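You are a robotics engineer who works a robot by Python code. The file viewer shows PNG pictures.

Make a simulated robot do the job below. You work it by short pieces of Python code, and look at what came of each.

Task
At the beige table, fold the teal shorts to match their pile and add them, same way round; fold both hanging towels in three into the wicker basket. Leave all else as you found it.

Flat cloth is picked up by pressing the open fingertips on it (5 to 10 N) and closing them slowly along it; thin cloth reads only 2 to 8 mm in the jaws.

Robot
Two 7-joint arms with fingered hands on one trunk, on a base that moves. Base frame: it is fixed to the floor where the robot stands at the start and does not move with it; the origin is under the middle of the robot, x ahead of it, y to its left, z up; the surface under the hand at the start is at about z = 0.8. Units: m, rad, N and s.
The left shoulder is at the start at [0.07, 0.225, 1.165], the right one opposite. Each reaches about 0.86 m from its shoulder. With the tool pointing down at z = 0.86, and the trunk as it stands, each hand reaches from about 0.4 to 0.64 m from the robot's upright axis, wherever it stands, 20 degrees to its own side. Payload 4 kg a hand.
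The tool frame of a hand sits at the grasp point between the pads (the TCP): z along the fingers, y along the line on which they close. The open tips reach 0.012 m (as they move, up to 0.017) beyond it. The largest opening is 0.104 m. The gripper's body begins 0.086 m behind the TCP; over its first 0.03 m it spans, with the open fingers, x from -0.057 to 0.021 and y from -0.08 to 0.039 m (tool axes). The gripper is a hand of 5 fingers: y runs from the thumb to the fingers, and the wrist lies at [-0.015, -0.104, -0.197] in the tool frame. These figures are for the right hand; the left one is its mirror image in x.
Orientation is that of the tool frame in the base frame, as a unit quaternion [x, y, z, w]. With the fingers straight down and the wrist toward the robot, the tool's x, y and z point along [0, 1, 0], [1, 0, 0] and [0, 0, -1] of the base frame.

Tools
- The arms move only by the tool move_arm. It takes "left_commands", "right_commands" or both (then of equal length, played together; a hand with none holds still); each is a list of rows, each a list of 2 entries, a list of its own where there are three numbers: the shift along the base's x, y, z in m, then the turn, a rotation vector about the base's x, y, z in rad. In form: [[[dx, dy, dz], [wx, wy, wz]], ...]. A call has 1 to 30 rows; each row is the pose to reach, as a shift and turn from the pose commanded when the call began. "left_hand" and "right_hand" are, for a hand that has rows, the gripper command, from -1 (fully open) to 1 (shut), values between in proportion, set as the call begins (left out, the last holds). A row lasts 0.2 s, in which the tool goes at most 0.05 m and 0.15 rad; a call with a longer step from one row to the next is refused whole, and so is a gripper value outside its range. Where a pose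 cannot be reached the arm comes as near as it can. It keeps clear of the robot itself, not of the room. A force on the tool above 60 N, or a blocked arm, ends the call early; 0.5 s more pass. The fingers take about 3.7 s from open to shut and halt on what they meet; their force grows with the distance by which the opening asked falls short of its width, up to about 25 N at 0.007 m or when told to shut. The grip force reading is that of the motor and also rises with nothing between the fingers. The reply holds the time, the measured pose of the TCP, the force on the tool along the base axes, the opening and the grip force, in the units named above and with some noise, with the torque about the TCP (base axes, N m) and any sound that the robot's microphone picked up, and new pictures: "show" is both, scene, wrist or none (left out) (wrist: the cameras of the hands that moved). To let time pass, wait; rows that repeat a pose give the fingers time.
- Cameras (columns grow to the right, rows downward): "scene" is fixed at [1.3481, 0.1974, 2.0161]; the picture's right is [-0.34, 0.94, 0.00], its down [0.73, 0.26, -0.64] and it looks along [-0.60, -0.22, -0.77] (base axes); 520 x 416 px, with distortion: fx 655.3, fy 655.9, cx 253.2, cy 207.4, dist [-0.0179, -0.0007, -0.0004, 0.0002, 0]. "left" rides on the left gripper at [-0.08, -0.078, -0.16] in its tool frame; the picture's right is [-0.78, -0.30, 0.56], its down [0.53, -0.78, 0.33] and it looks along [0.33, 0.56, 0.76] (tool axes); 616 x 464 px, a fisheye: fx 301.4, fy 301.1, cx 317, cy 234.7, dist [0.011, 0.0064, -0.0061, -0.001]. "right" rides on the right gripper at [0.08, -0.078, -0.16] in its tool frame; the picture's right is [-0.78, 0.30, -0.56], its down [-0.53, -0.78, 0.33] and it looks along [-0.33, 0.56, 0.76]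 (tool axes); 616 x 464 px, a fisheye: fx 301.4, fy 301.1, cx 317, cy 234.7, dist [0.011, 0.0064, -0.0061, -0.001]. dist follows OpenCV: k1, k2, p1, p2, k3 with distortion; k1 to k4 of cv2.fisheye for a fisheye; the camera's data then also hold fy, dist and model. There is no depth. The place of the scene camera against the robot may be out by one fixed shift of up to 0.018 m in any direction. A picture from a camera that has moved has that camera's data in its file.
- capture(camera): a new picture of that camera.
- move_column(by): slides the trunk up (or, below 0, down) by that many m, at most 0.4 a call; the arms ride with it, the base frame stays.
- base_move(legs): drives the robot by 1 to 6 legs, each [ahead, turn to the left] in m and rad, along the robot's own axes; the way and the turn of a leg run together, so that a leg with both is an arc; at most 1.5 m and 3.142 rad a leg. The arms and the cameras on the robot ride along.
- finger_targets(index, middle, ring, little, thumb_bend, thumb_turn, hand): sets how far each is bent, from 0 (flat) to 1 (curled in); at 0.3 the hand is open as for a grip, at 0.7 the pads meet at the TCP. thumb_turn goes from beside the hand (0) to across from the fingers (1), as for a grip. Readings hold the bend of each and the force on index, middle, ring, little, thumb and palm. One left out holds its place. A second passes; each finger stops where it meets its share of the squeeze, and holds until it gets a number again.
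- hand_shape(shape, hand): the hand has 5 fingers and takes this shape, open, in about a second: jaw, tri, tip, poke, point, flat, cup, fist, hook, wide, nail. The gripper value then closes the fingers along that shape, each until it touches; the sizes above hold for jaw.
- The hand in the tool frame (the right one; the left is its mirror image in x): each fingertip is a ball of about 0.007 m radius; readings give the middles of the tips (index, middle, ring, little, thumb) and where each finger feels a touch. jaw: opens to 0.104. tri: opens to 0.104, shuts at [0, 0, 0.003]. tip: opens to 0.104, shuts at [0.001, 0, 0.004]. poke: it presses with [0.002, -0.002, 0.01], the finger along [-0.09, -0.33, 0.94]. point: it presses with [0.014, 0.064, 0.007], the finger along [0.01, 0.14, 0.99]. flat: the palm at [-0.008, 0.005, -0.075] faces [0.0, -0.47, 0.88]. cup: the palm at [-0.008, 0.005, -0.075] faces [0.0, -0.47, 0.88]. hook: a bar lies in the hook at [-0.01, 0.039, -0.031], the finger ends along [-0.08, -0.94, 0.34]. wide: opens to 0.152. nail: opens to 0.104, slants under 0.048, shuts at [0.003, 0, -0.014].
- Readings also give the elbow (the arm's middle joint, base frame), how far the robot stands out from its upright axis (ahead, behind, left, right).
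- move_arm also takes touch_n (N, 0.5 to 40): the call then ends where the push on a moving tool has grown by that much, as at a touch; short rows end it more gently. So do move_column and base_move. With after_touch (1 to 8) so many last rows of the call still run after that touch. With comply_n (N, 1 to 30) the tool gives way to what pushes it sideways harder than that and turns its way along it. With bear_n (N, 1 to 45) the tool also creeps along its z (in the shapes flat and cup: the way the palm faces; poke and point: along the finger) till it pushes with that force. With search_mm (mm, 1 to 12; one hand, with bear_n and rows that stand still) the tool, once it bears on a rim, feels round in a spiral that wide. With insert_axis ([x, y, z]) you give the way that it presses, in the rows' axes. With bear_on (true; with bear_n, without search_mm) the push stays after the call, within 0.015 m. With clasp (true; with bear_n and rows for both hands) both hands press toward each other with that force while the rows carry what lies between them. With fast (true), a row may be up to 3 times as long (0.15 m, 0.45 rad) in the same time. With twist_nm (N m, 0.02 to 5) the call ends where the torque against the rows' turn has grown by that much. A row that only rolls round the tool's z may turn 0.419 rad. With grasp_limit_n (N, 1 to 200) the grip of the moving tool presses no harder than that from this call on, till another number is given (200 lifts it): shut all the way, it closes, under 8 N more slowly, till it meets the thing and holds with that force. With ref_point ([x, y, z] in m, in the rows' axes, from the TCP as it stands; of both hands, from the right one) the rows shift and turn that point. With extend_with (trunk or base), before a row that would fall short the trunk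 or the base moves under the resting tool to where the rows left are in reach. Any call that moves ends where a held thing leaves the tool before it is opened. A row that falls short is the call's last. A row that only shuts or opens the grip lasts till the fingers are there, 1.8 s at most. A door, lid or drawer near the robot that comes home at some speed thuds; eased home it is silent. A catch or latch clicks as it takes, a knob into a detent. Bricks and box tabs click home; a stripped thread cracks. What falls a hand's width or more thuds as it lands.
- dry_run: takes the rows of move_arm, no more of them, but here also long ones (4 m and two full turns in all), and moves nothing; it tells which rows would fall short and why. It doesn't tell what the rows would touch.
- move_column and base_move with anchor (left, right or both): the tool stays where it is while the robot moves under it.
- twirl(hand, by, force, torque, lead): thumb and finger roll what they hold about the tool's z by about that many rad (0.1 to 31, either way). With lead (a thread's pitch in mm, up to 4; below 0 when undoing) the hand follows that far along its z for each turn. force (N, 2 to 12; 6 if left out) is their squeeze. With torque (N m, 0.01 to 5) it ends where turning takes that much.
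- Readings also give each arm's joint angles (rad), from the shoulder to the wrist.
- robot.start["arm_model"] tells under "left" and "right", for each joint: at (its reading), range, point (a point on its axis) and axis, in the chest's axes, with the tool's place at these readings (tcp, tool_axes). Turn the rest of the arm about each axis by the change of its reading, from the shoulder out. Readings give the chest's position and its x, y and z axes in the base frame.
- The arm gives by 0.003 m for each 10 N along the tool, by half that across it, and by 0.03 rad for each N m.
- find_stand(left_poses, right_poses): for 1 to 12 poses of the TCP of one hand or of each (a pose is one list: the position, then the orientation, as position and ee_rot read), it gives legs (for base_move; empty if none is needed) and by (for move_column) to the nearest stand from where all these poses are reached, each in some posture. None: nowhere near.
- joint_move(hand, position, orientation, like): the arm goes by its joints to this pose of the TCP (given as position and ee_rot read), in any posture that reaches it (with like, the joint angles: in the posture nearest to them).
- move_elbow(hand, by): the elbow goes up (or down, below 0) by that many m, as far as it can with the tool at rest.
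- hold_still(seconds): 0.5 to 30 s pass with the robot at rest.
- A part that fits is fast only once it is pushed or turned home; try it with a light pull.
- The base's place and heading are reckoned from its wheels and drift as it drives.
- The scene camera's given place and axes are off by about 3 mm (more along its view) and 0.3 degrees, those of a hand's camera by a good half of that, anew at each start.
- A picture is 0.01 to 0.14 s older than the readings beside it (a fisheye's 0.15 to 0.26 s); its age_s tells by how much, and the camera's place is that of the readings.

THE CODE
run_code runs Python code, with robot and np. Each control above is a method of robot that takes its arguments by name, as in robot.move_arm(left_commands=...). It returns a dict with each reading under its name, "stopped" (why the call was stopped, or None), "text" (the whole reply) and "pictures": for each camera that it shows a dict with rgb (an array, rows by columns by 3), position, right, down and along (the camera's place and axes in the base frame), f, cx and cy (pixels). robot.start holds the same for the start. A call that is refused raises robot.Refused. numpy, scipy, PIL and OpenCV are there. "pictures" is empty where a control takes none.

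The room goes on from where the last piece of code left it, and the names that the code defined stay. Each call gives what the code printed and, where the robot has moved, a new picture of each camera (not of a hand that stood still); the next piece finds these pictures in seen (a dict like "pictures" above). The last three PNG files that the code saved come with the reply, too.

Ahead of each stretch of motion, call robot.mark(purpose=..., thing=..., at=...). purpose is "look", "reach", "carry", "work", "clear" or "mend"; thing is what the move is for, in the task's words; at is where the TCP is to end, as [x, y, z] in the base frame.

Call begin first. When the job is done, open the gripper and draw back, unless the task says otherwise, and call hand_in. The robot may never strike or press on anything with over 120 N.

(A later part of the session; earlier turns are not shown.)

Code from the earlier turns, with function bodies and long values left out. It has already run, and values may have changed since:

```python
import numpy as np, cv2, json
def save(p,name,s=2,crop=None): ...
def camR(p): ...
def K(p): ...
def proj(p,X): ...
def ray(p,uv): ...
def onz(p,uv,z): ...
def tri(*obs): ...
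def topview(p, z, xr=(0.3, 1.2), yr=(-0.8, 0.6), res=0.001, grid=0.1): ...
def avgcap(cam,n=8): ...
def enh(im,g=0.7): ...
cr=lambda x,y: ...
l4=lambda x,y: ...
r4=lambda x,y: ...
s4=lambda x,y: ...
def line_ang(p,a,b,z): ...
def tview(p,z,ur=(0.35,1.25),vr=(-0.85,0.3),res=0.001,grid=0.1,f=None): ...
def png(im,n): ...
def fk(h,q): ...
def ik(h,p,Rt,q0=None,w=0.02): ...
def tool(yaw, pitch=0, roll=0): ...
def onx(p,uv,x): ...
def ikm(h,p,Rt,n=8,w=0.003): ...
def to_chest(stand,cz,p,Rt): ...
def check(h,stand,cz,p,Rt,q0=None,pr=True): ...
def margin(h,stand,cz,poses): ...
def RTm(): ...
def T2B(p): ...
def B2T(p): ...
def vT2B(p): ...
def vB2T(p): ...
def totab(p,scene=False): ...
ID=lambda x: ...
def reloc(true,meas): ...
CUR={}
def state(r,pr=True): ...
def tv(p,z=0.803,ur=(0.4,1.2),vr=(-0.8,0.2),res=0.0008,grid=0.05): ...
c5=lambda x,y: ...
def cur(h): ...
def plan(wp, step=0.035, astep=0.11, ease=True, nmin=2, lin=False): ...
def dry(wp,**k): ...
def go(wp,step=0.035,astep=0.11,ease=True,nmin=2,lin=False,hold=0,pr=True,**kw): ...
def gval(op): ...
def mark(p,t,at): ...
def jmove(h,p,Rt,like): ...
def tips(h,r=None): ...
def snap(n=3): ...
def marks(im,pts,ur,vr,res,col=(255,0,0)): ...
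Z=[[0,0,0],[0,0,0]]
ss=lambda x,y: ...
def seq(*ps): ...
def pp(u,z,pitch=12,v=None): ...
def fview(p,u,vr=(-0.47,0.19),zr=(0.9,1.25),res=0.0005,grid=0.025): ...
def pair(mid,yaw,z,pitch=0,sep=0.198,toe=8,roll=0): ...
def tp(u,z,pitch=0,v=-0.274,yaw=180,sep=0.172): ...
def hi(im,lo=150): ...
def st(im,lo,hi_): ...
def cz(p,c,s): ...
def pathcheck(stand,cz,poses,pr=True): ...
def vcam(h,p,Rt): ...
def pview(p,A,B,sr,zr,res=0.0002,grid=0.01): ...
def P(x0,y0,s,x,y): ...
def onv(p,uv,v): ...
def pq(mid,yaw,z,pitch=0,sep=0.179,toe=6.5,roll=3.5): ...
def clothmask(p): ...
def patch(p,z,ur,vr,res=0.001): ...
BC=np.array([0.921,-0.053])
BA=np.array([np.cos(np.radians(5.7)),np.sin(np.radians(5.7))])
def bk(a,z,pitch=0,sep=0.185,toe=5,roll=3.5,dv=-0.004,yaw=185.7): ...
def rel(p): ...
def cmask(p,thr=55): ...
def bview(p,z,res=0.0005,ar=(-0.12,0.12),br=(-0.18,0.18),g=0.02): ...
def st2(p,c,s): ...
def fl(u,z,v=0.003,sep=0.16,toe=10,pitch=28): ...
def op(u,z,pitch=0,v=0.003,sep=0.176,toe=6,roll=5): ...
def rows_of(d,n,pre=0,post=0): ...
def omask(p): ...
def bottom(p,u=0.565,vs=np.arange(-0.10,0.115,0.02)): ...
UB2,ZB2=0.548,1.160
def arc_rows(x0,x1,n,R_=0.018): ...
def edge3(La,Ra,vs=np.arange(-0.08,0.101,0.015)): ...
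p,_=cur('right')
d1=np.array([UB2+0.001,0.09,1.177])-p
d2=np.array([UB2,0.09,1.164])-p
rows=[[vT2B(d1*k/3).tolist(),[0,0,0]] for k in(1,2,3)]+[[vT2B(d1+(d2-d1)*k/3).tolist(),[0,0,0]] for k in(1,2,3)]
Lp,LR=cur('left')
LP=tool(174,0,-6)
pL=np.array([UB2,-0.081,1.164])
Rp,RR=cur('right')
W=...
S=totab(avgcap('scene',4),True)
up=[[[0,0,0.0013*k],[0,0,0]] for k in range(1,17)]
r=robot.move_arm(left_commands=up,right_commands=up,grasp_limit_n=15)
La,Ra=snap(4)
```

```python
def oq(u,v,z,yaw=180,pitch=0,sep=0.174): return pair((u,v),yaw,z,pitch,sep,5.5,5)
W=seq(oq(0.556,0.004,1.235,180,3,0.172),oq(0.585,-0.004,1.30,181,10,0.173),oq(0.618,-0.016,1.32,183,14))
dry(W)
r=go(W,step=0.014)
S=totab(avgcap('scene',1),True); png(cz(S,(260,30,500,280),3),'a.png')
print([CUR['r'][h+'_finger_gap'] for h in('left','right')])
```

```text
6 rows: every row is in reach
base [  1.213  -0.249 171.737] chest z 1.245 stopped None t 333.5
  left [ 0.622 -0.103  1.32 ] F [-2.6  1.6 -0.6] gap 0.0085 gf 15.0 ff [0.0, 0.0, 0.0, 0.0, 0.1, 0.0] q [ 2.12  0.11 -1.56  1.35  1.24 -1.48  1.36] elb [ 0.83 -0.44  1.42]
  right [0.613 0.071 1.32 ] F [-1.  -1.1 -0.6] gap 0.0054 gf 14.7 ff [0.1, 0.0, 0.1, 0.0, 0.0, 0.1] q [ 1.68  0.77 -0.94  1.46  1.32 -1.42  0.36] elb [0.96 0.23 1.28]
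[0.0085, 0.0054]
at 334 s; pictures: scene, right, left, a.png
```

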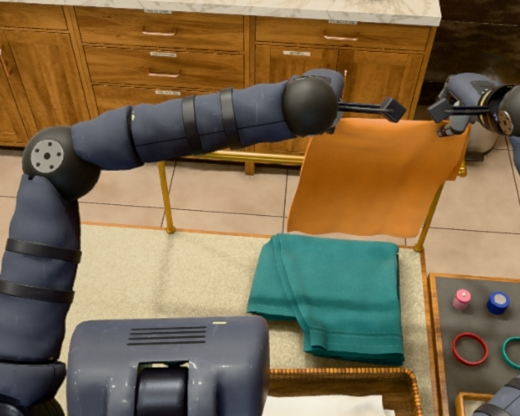

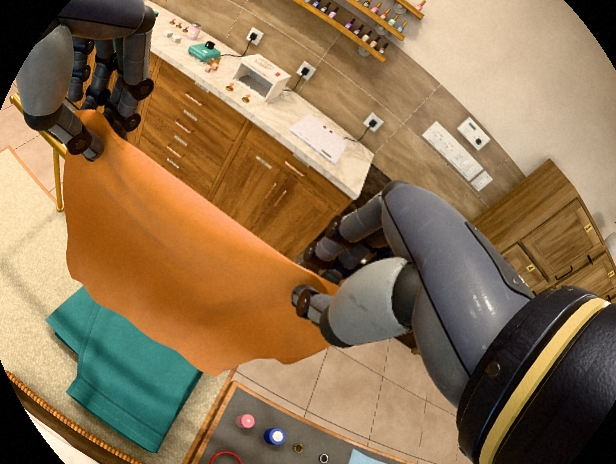

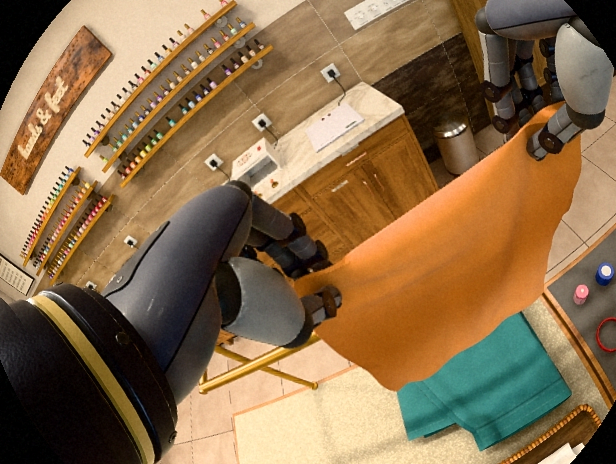

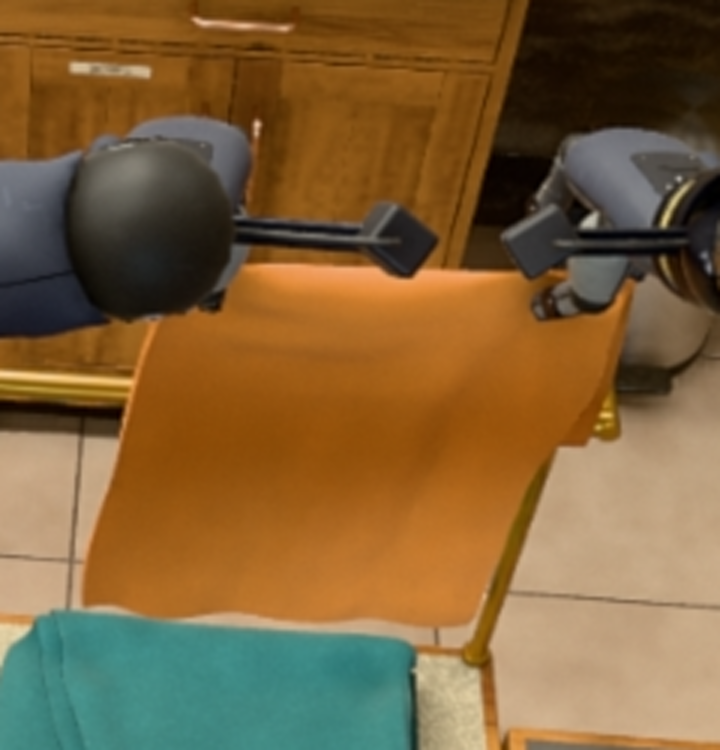

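```python
r=robot.base_move(legs=[[-0.243,0.0]],touch_n=20); state(r)
r=robot.hold_still(seconds=1.0); state(r)
La,Ra=snap(8); S=totab(avgcap('scene',6),True); save(La,'l.png',2); save(Ra,'r.png',2); save(S,'s.png',4,(220,200,500,416))
```

```text
base [  1.458  -0.285 171.622] chest z 1.245 stopped None t 341.7
  left [ 0.868 -0.139  1.32 ] F [-1.3 -0.2  0.3] gap 0.0085 gf 15.2 ff [0.0, 0.0, 0.0, 0.0, 0.0, 0.1] q [ 2.12  0.11 -1.56  1.34  1.24 -1.48  1.36] elb [ 1.08 -0.48  1.42]
  right [0.859 0.035 1.321] F [-0.3 -0.4 -0.3] gap 0.0044 gf 15.0 ff [0.0, 0.1, 0.1, 0.1, 0.1, 0.0] q [ 1.68  0.77 -0.94  1.46  1.32 -1.42  0.36] elb [1.21 0.2  1.28]
base [  1.457  -0.285 171.622] chest z 1.245 stopped None t 342.8
  left [ 0.868 -0.139  1.32 ] F [-1.3 -0.2  0.3] gap 0.0085 gf 14.9 ff [0.0, 0.0, 0.0, 0.1, 0.1, 0.1] q [ 2.12  0.11 -1.56  1.34  1.24 -1.48  1.36] elb [ 1.08 -0.48  1.42]
  right [0.859 0.035 1.32 ] F [-0.1 -0.4 -0.1] gap 0.0044 gf 14.5 ff [0.0, 0.0, 0.1, 0.0, 0.0, 0.0] q [ 1.68  0.77 -0.94  1.46  1.32 -1.42  0.36] elb [1.21 0.2  1.28]
at 344 s; pictures: scene, right, left, l.png, r.png, s.png
```

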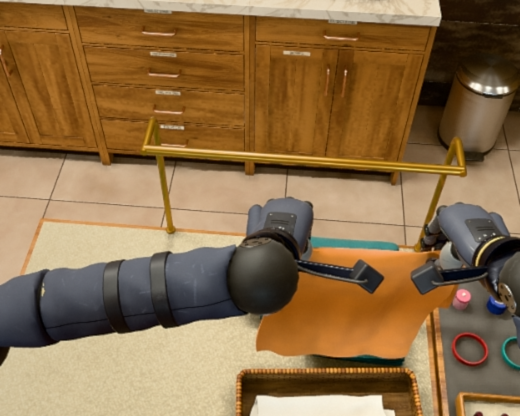

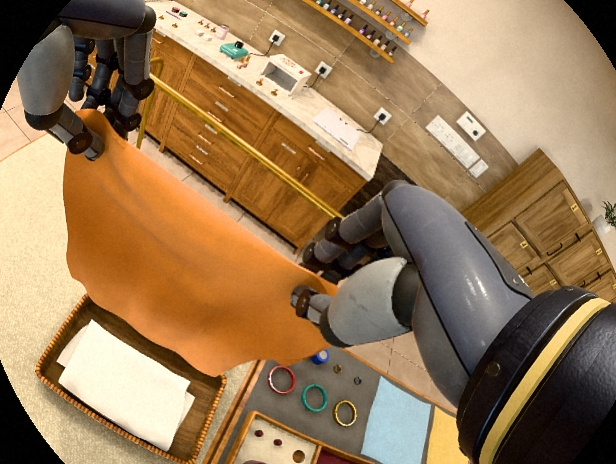

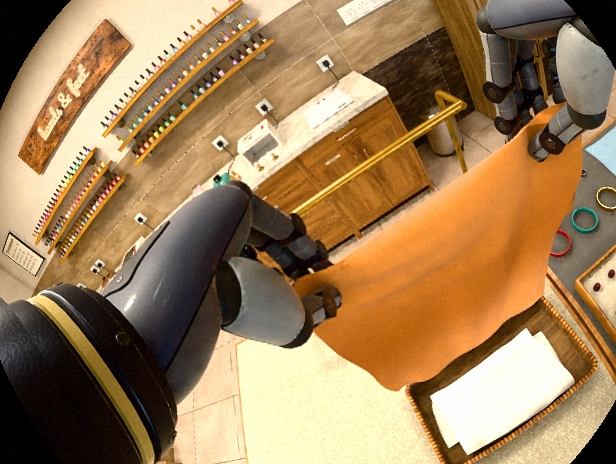

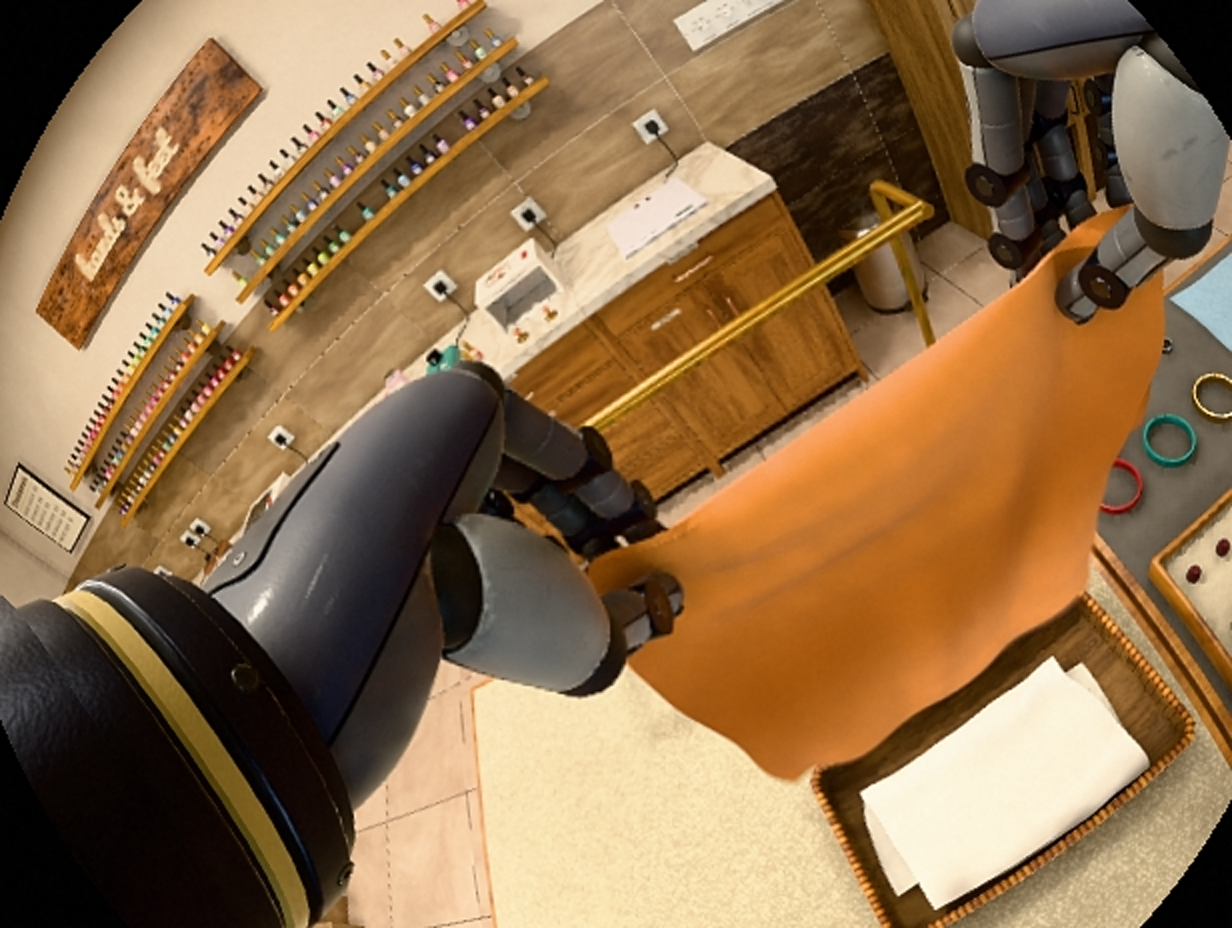

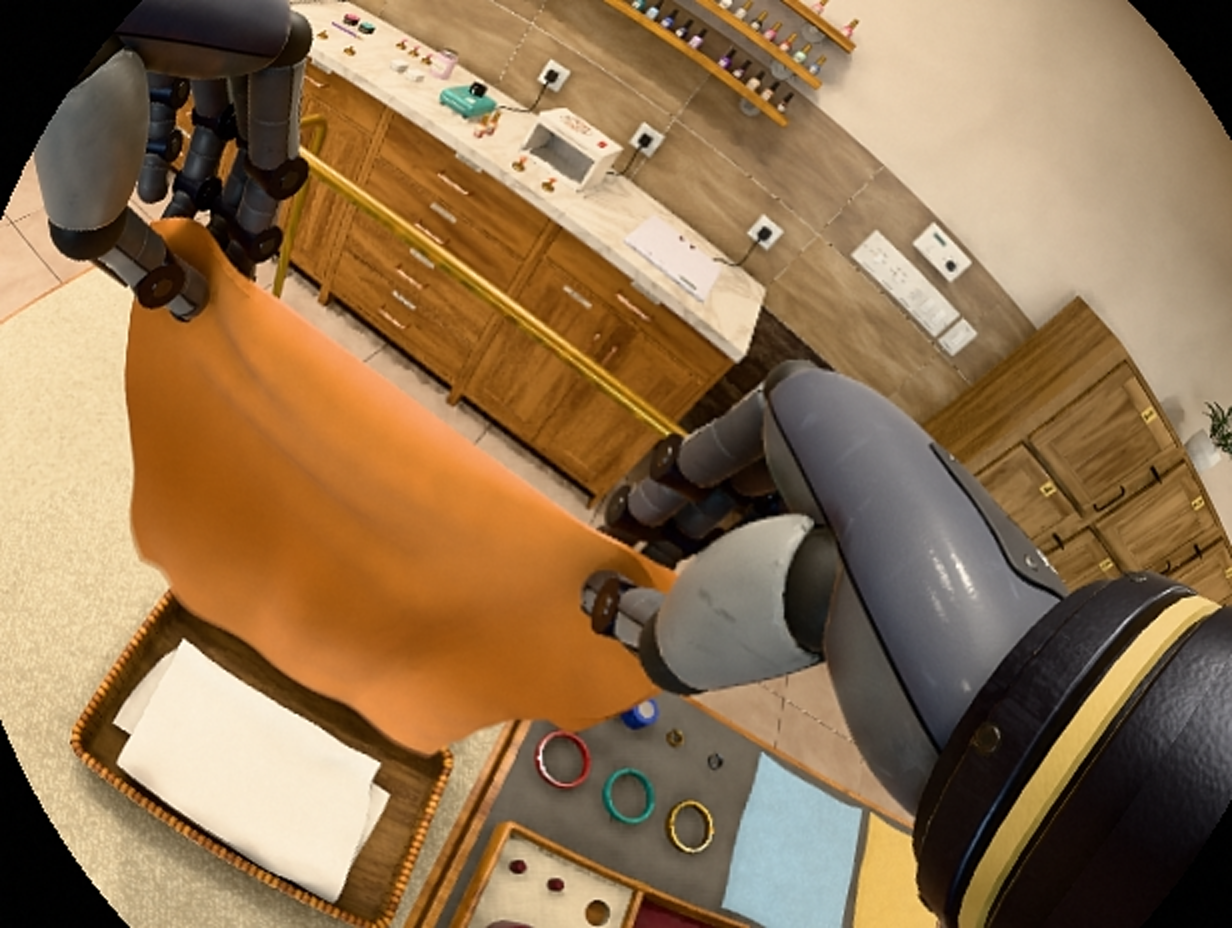

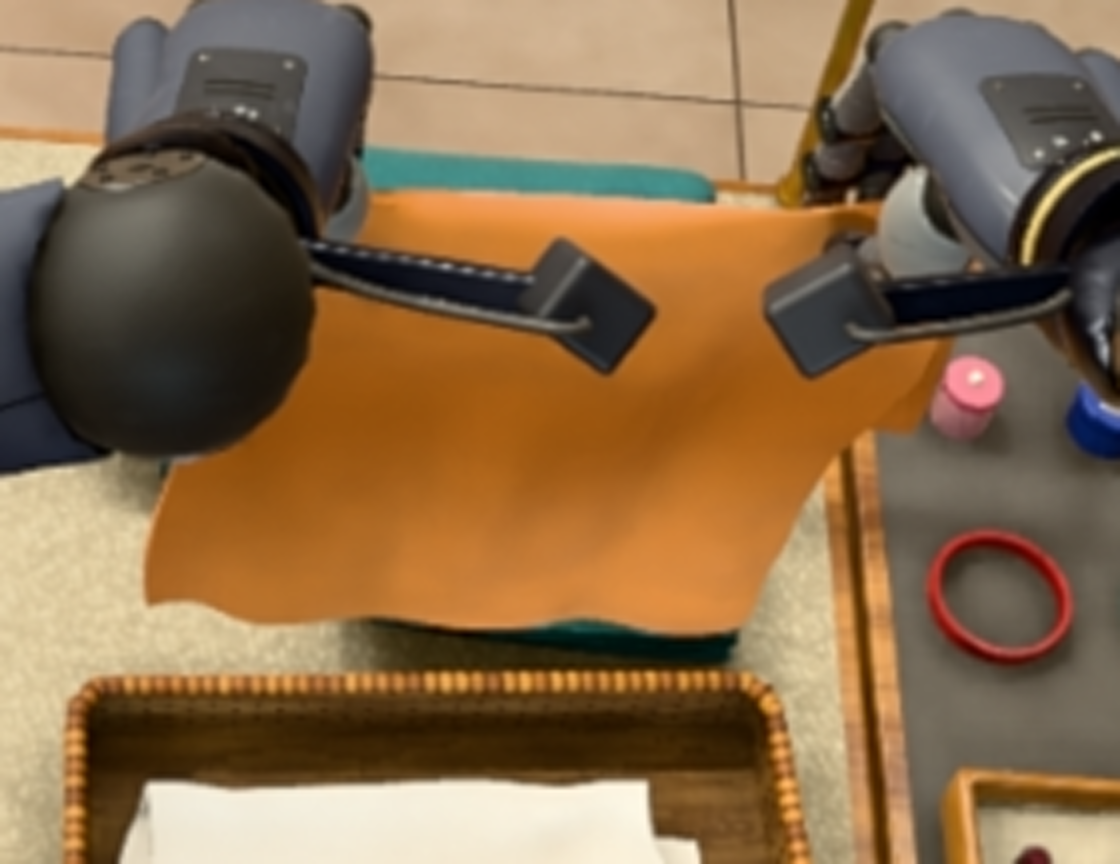

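```python
La,Ra=snap(8); S=totab(avgcap('scene',8),True)
Lp,_=cur('left'); Rp,_=cur('right')
A=Lp[:2];B=Rp[:2]
png(np.hstack([pview(p,A,B,(-0.10,0.26),(0.98,1.36),0.0007,0.02) for p in(La,Ra,S)]),'a.png')
png(np.vstack([np.hstack([bview(La,0.853,ar=(-0.14,0.12)),bview(Ra,0.853,ar=(-0.14,0.12))]),np.hstack([bview(S,0.853,ar=(-0.14,0.0)),bview(Ra,0.825,ar=(-0.14,0.0))])]),'b.png')
png(np.hstack([cz(La,(370,330,450,410),6),cz(Ra,(50,230,130,310),6),cz(La,(510,240,590,320),6),cz(Ra,(190,320,310,400),6)]),'c.png')
```

```text
at 344 s; pictures: a.png, b.png
```

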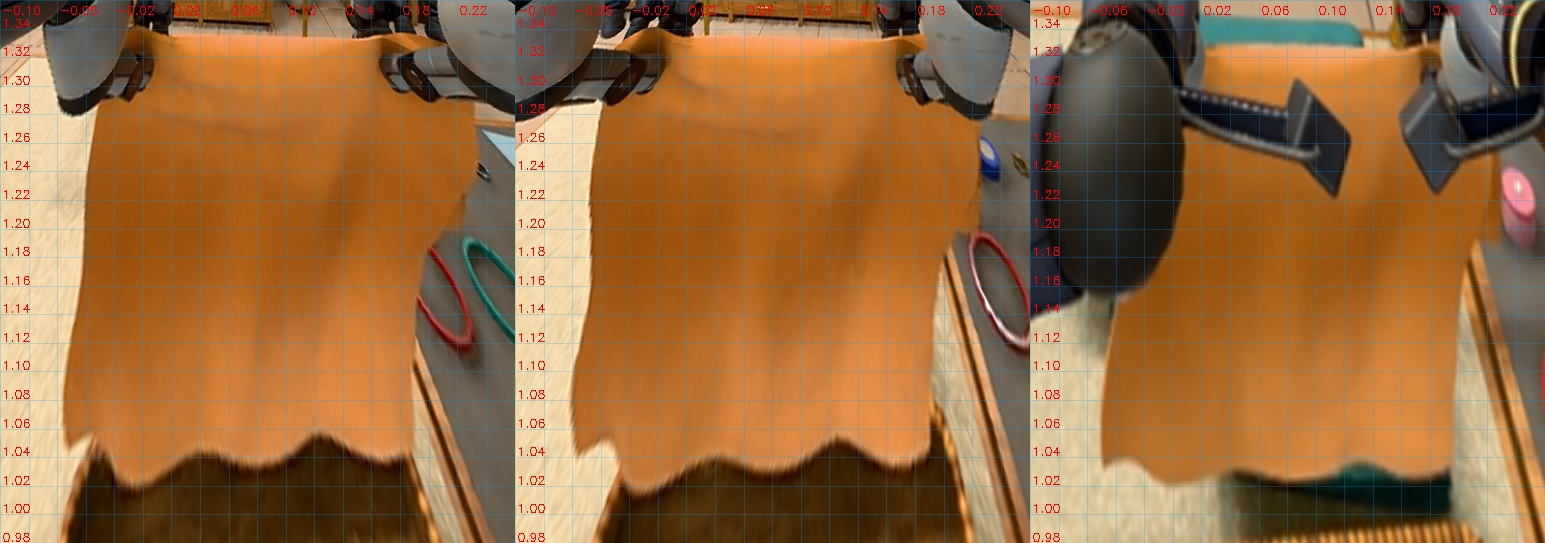

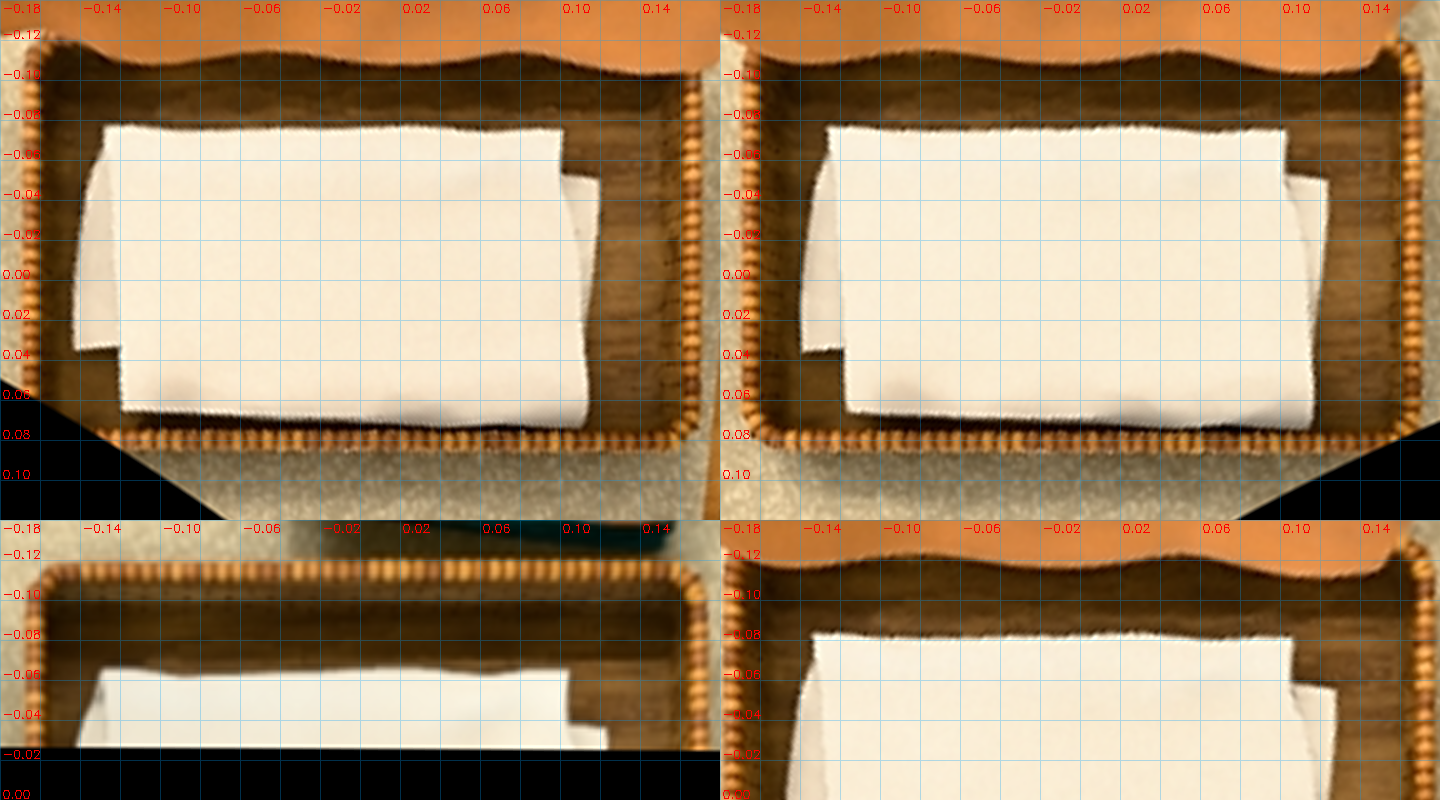

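```python
BC=BC-0.019*BA
def bo(a,z,pitch,dv): return bk(a,z,pitch,sep=0.176,toe=5.5,roll=4.5,dv=dv)
W=seq(bo(-0.066,1.19,13,0.015),bo(-0.074,1.118,12,0.015))
dry(W)
mark('carry','orange towel',W['right'][-1][0])
r=go(W,step=0.014,hold=3)
La,Ra=snap(6); S=totab(avgcap('scene',6),True); save(La,'l.png',1.5); save(Ra,'r.png',1.5); save(S,'s.png',4,(200,260,480,416))
print([rel(cur(h)[0]) for h in('left','right')])
```

```text
7 rows: every row is in reach
base [  1.457  -0.285 171.622] chest z 1.245 stopped None t 348.7
  left [ 0.836 -0.134  1.118] F [-2.5  2.  -0.9] gap 0.0085 gf 15.2 ff [0.0, 0.0, 0.0, 0.0, 0.1, 0.1] q [ 1.83  0.11 -1.77  1.45  0.98 -1.32  1.64] elb [ 1.04 -0.47  1.32]
  right [0.818 0.04  1.118] F [ 0.7 -0.9  1.2] gap 0.0041 gf 15.1 ff [0.0, 0.0, 0.0, 0.0, 0.1, 0.0] q [ 1.3   0.82 -1.02  1.51  1.2  -1.05  0.29] elb [1.23 0.21 1.19]
[array([-0.074, -0.073,  1.118]), array([-0.074,  0.103,  1.118])]
at 349 s; pictures: scene, right, left, l.png, r.png, s.png
```

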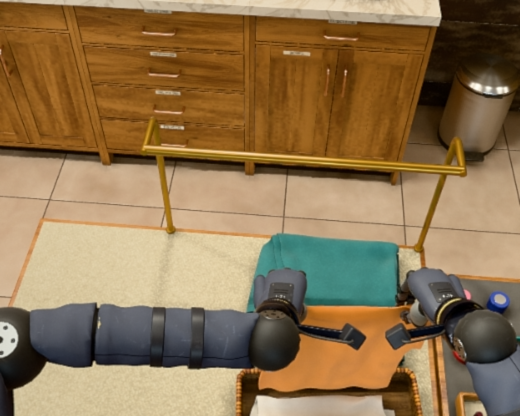

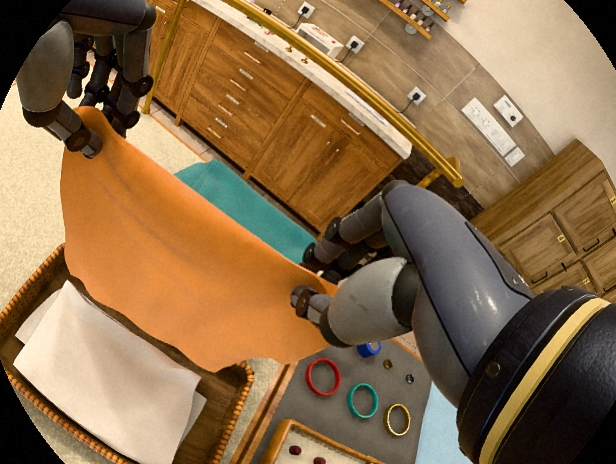

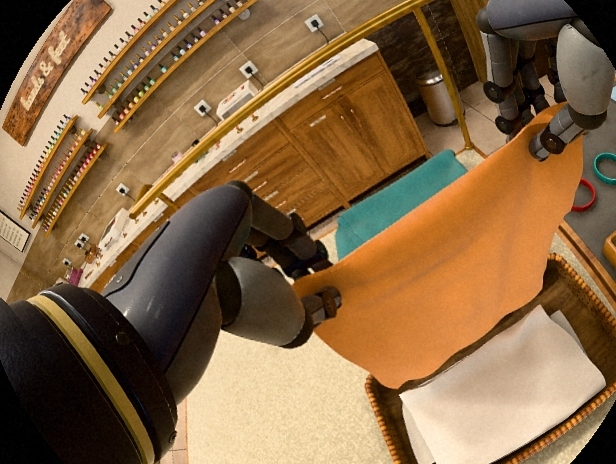

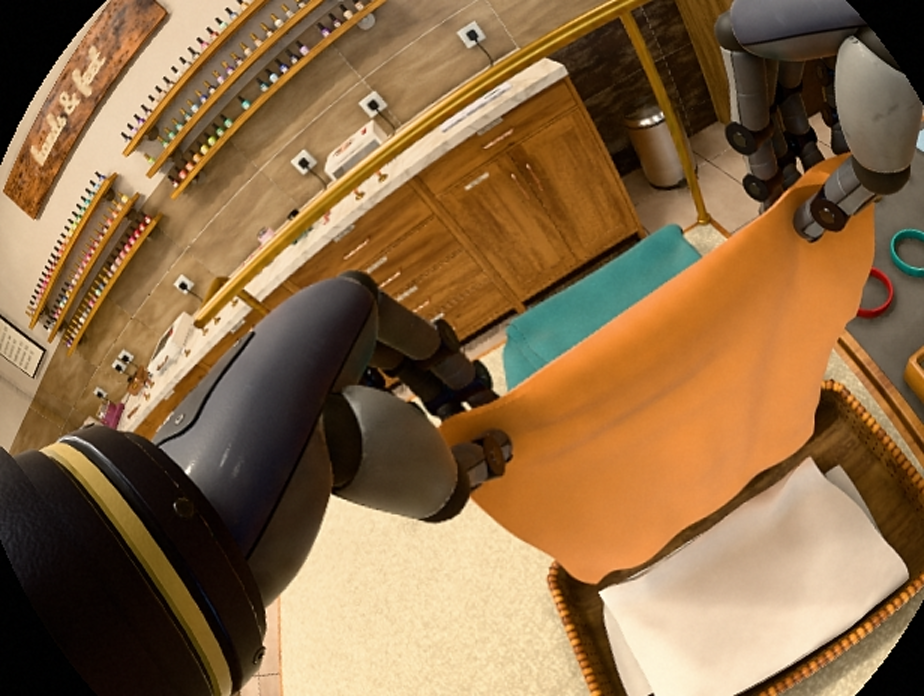

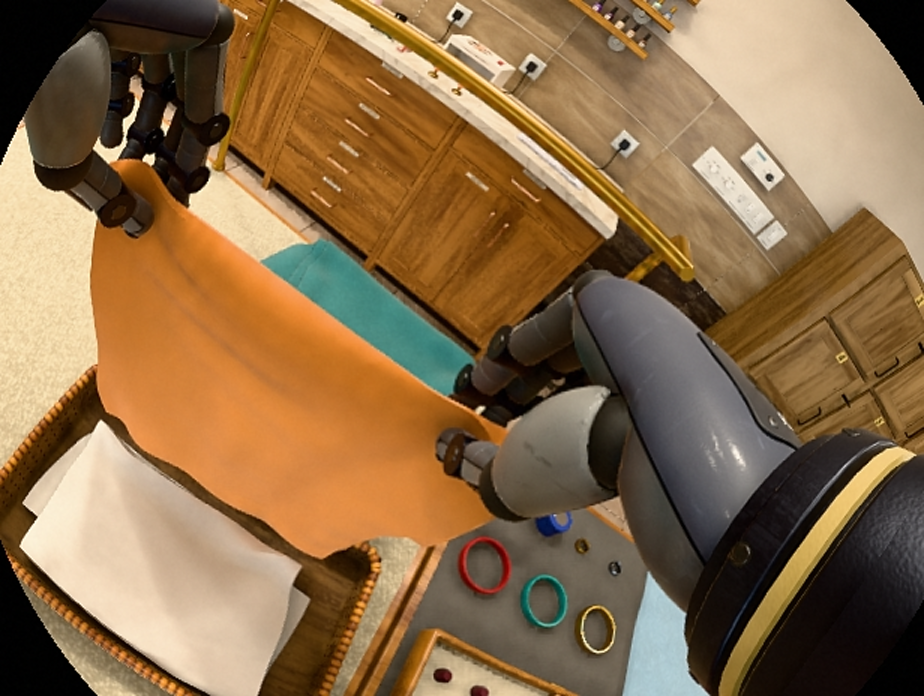

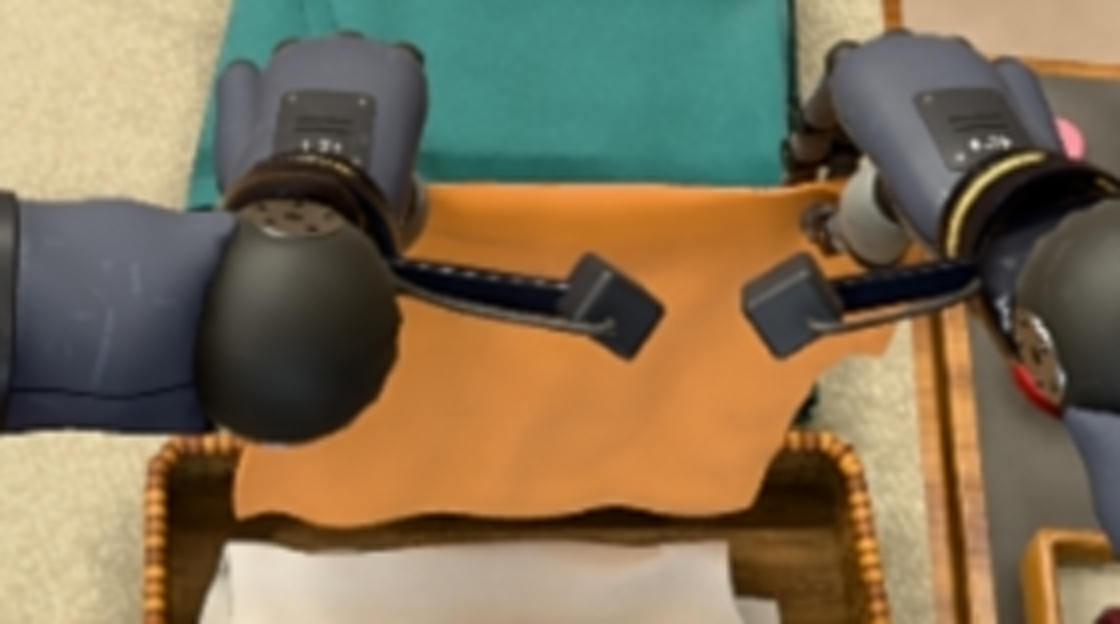

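```python
La,Ra=snap(2)
save(La,'l.png',1.5); save(Ra,'r.png',1.5)
S=totab(avgcap('scene',3),True); save(S,'s.png',2)
print(cur('left'),cur('right'))
print(rel(cur('left')[0]),rel(cur('right')[0]))
```

```text
(array([ 0.836, -0.134,  1.118]), array([[-0.017, -0.978, -0.208],
       [-0.997, -0.   ,  0.082],
       [-0.08 ,  0.209, -0.975]])) (array([0.818, 0.04 , 1.118]), array([[ 0.206, -0.96 , -0.19 ],
       [-0.975, -0.186, -0.118],
       [ 0.078,  0.209, -0.975]]))
[-0.074 -0.073  1.118] [-0.074  0.103  1.118]
at 349 s; pictures: l.png, r.png, s.png
```

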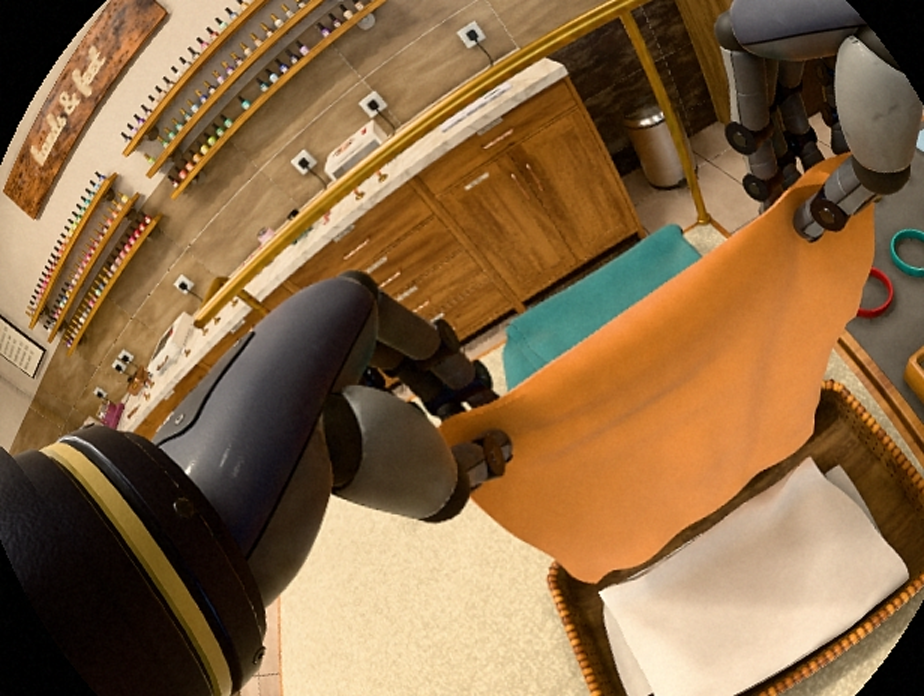

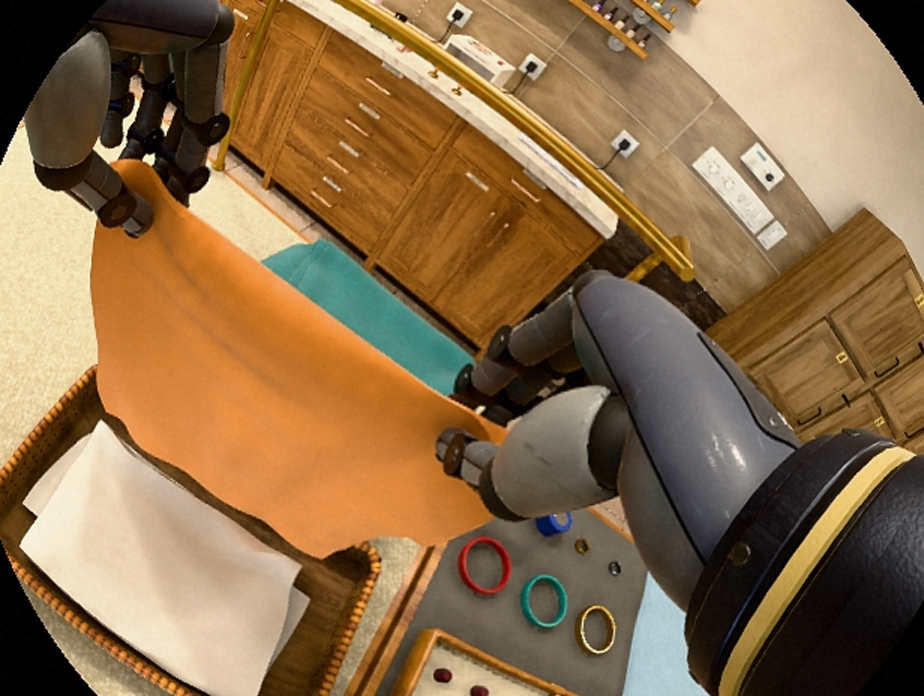

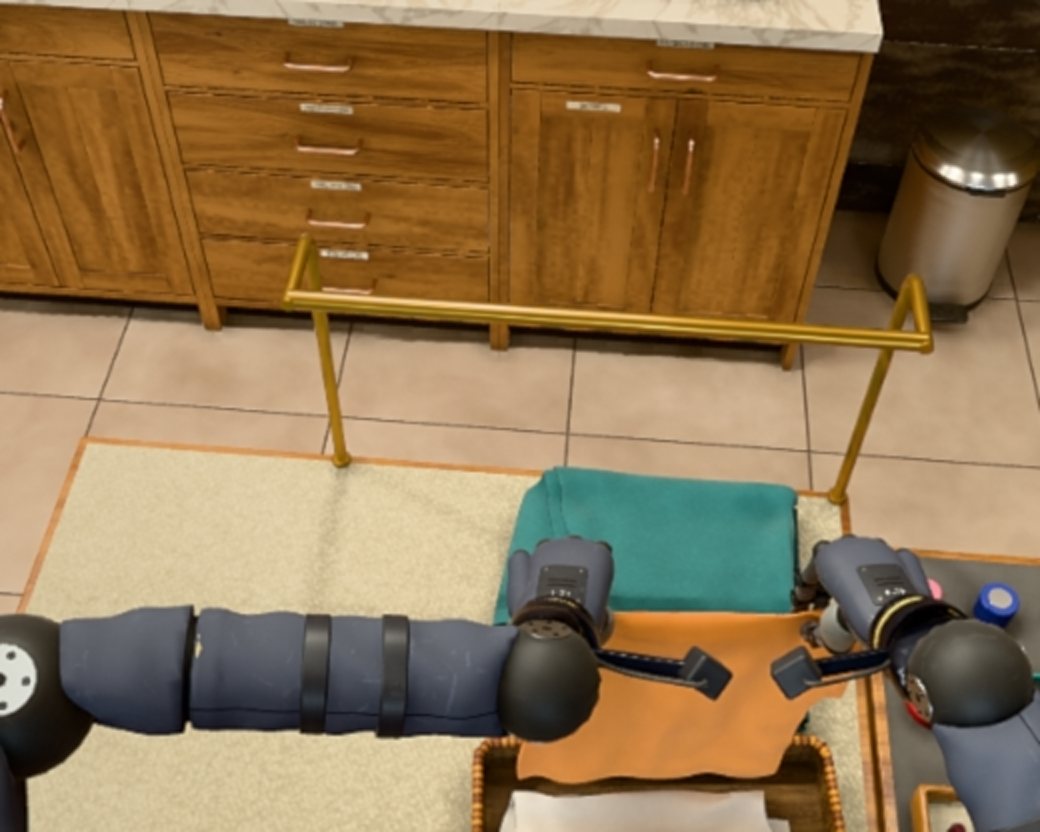

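```python
W=seq(bo(-0.058,1.099,12,0.015),bo(0.036,0.999,7,0.015),bo(0.076,0.956,5,0.003))
print(dry(W))
mark('work','orange towel',W['left'][-1][0])
r=go(W,step=0.011,lin=True)
La,Ra=snap(2)
save(La,'l.png',1.5); save(Ra,'r.png',1.5)
S=totab(avgcap('scene',3),True); save(S,'s.png',2)
```

```text
8 rows: every row is in reach
None
base [  1.457  -0.285 171.622] chest z 1.244 stopped None t 354.4
  left [ 0.987 -0.132  0.956] F [-5.   3.  -0.3] gap 0.0075 gf 14.7 ff [0.1, 0.0, 0.1, 0.0, 0.0, 0.1] q [ 1.61  0.03 -1.92  1.79  0.82 -1.47  2.1 ] elb [ 1.03 -0.44  1.25]
  right [0.969 0.043 0.957] F [-0.9 -2.1  0. ] gap 0.0041 gf 14.7 ff [0.0, 0.0, 0.0, 0.0, 0.0, 0.0] q [ 0.9   1.17 -1.1   1.98  1.   -0.83  0.55] elb [1.35 0.26 1.16]
at 355 s; pictures: scene, right, left, l.png, r.png, s.png
```

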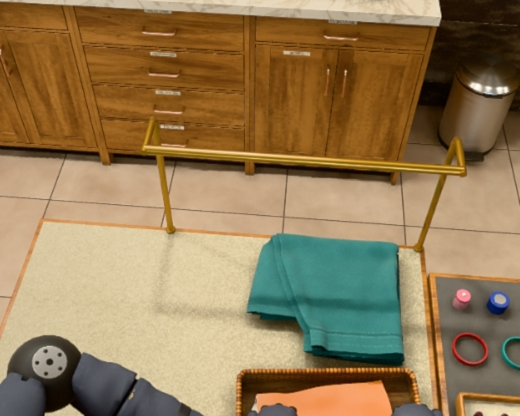

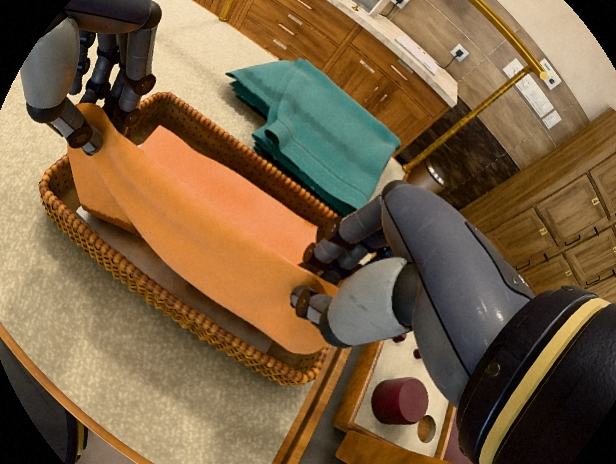

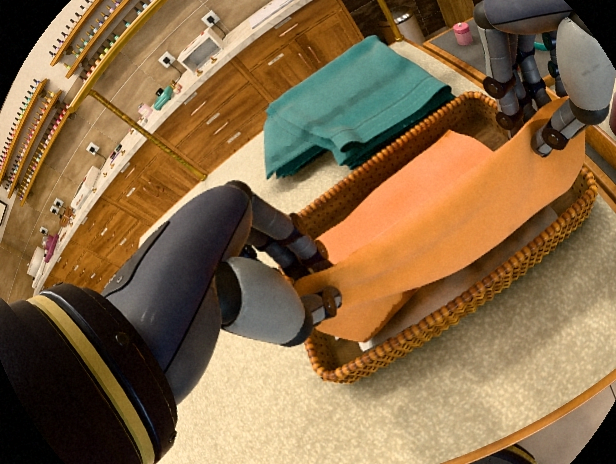

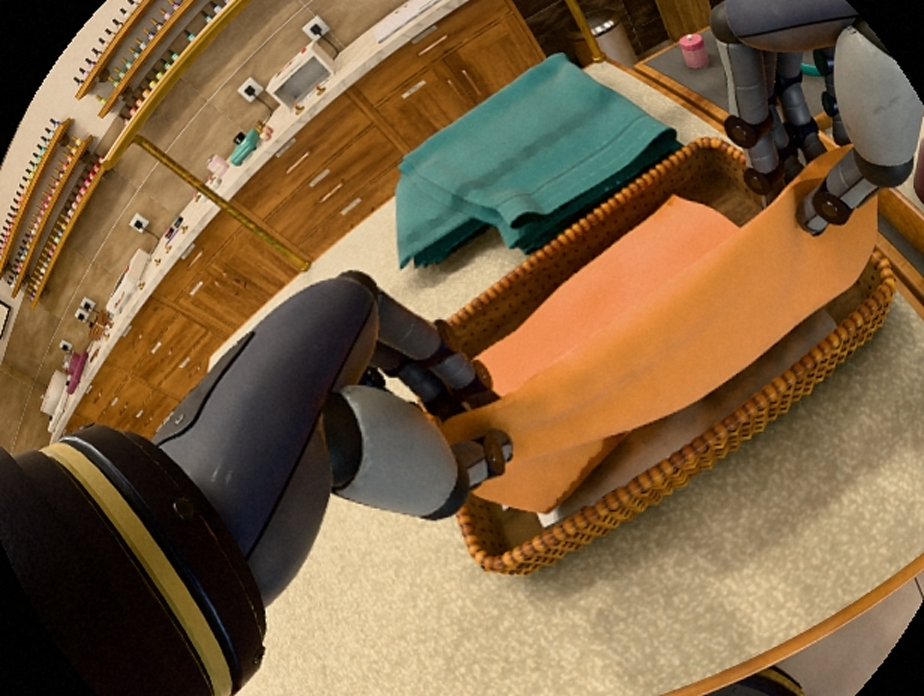

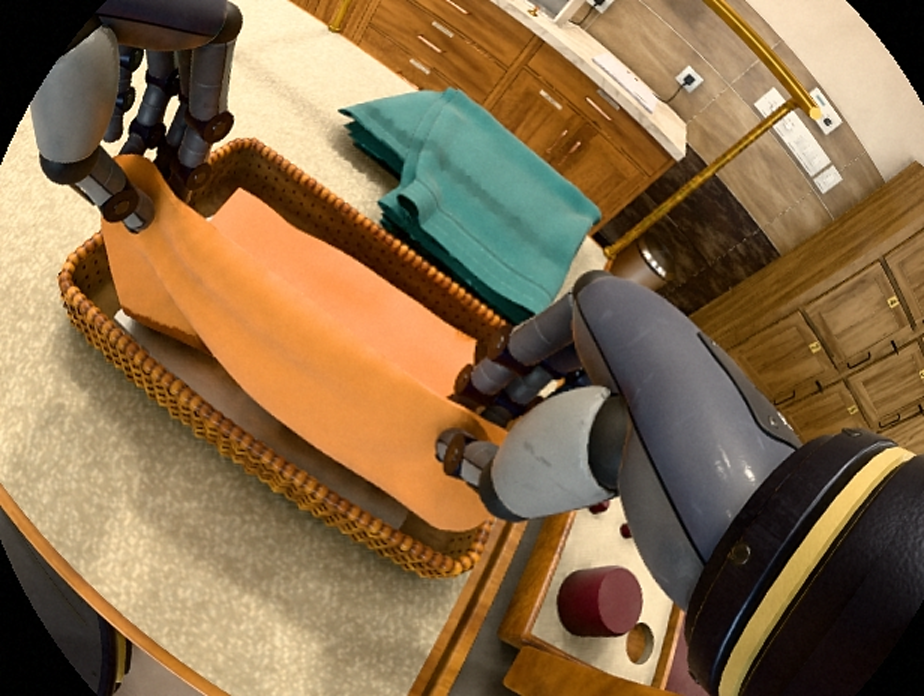

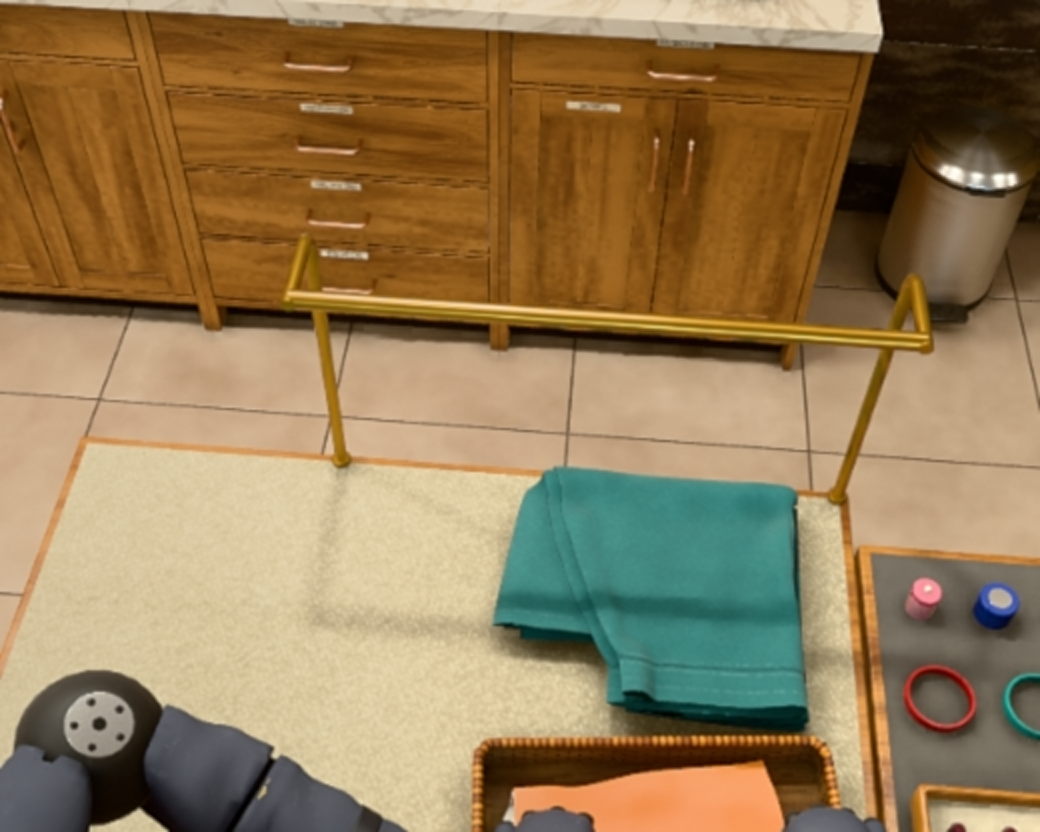

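```python
a=bview(La,0.835); b=bview(Ra,0.835)
png(np.vstack([a,b]),'bv.png')
c=bview(S,0.835); png(c,'bs.png')
La3,Ra3=snap(4)
png(np.hstack([cz(La3,(270,100,616,400),2.5),cz(Ra3,(20,80,366,380),2.5)]),'z.png')
```

```text
at 355 s; pictures: bv.png, bs.png, z.png
```

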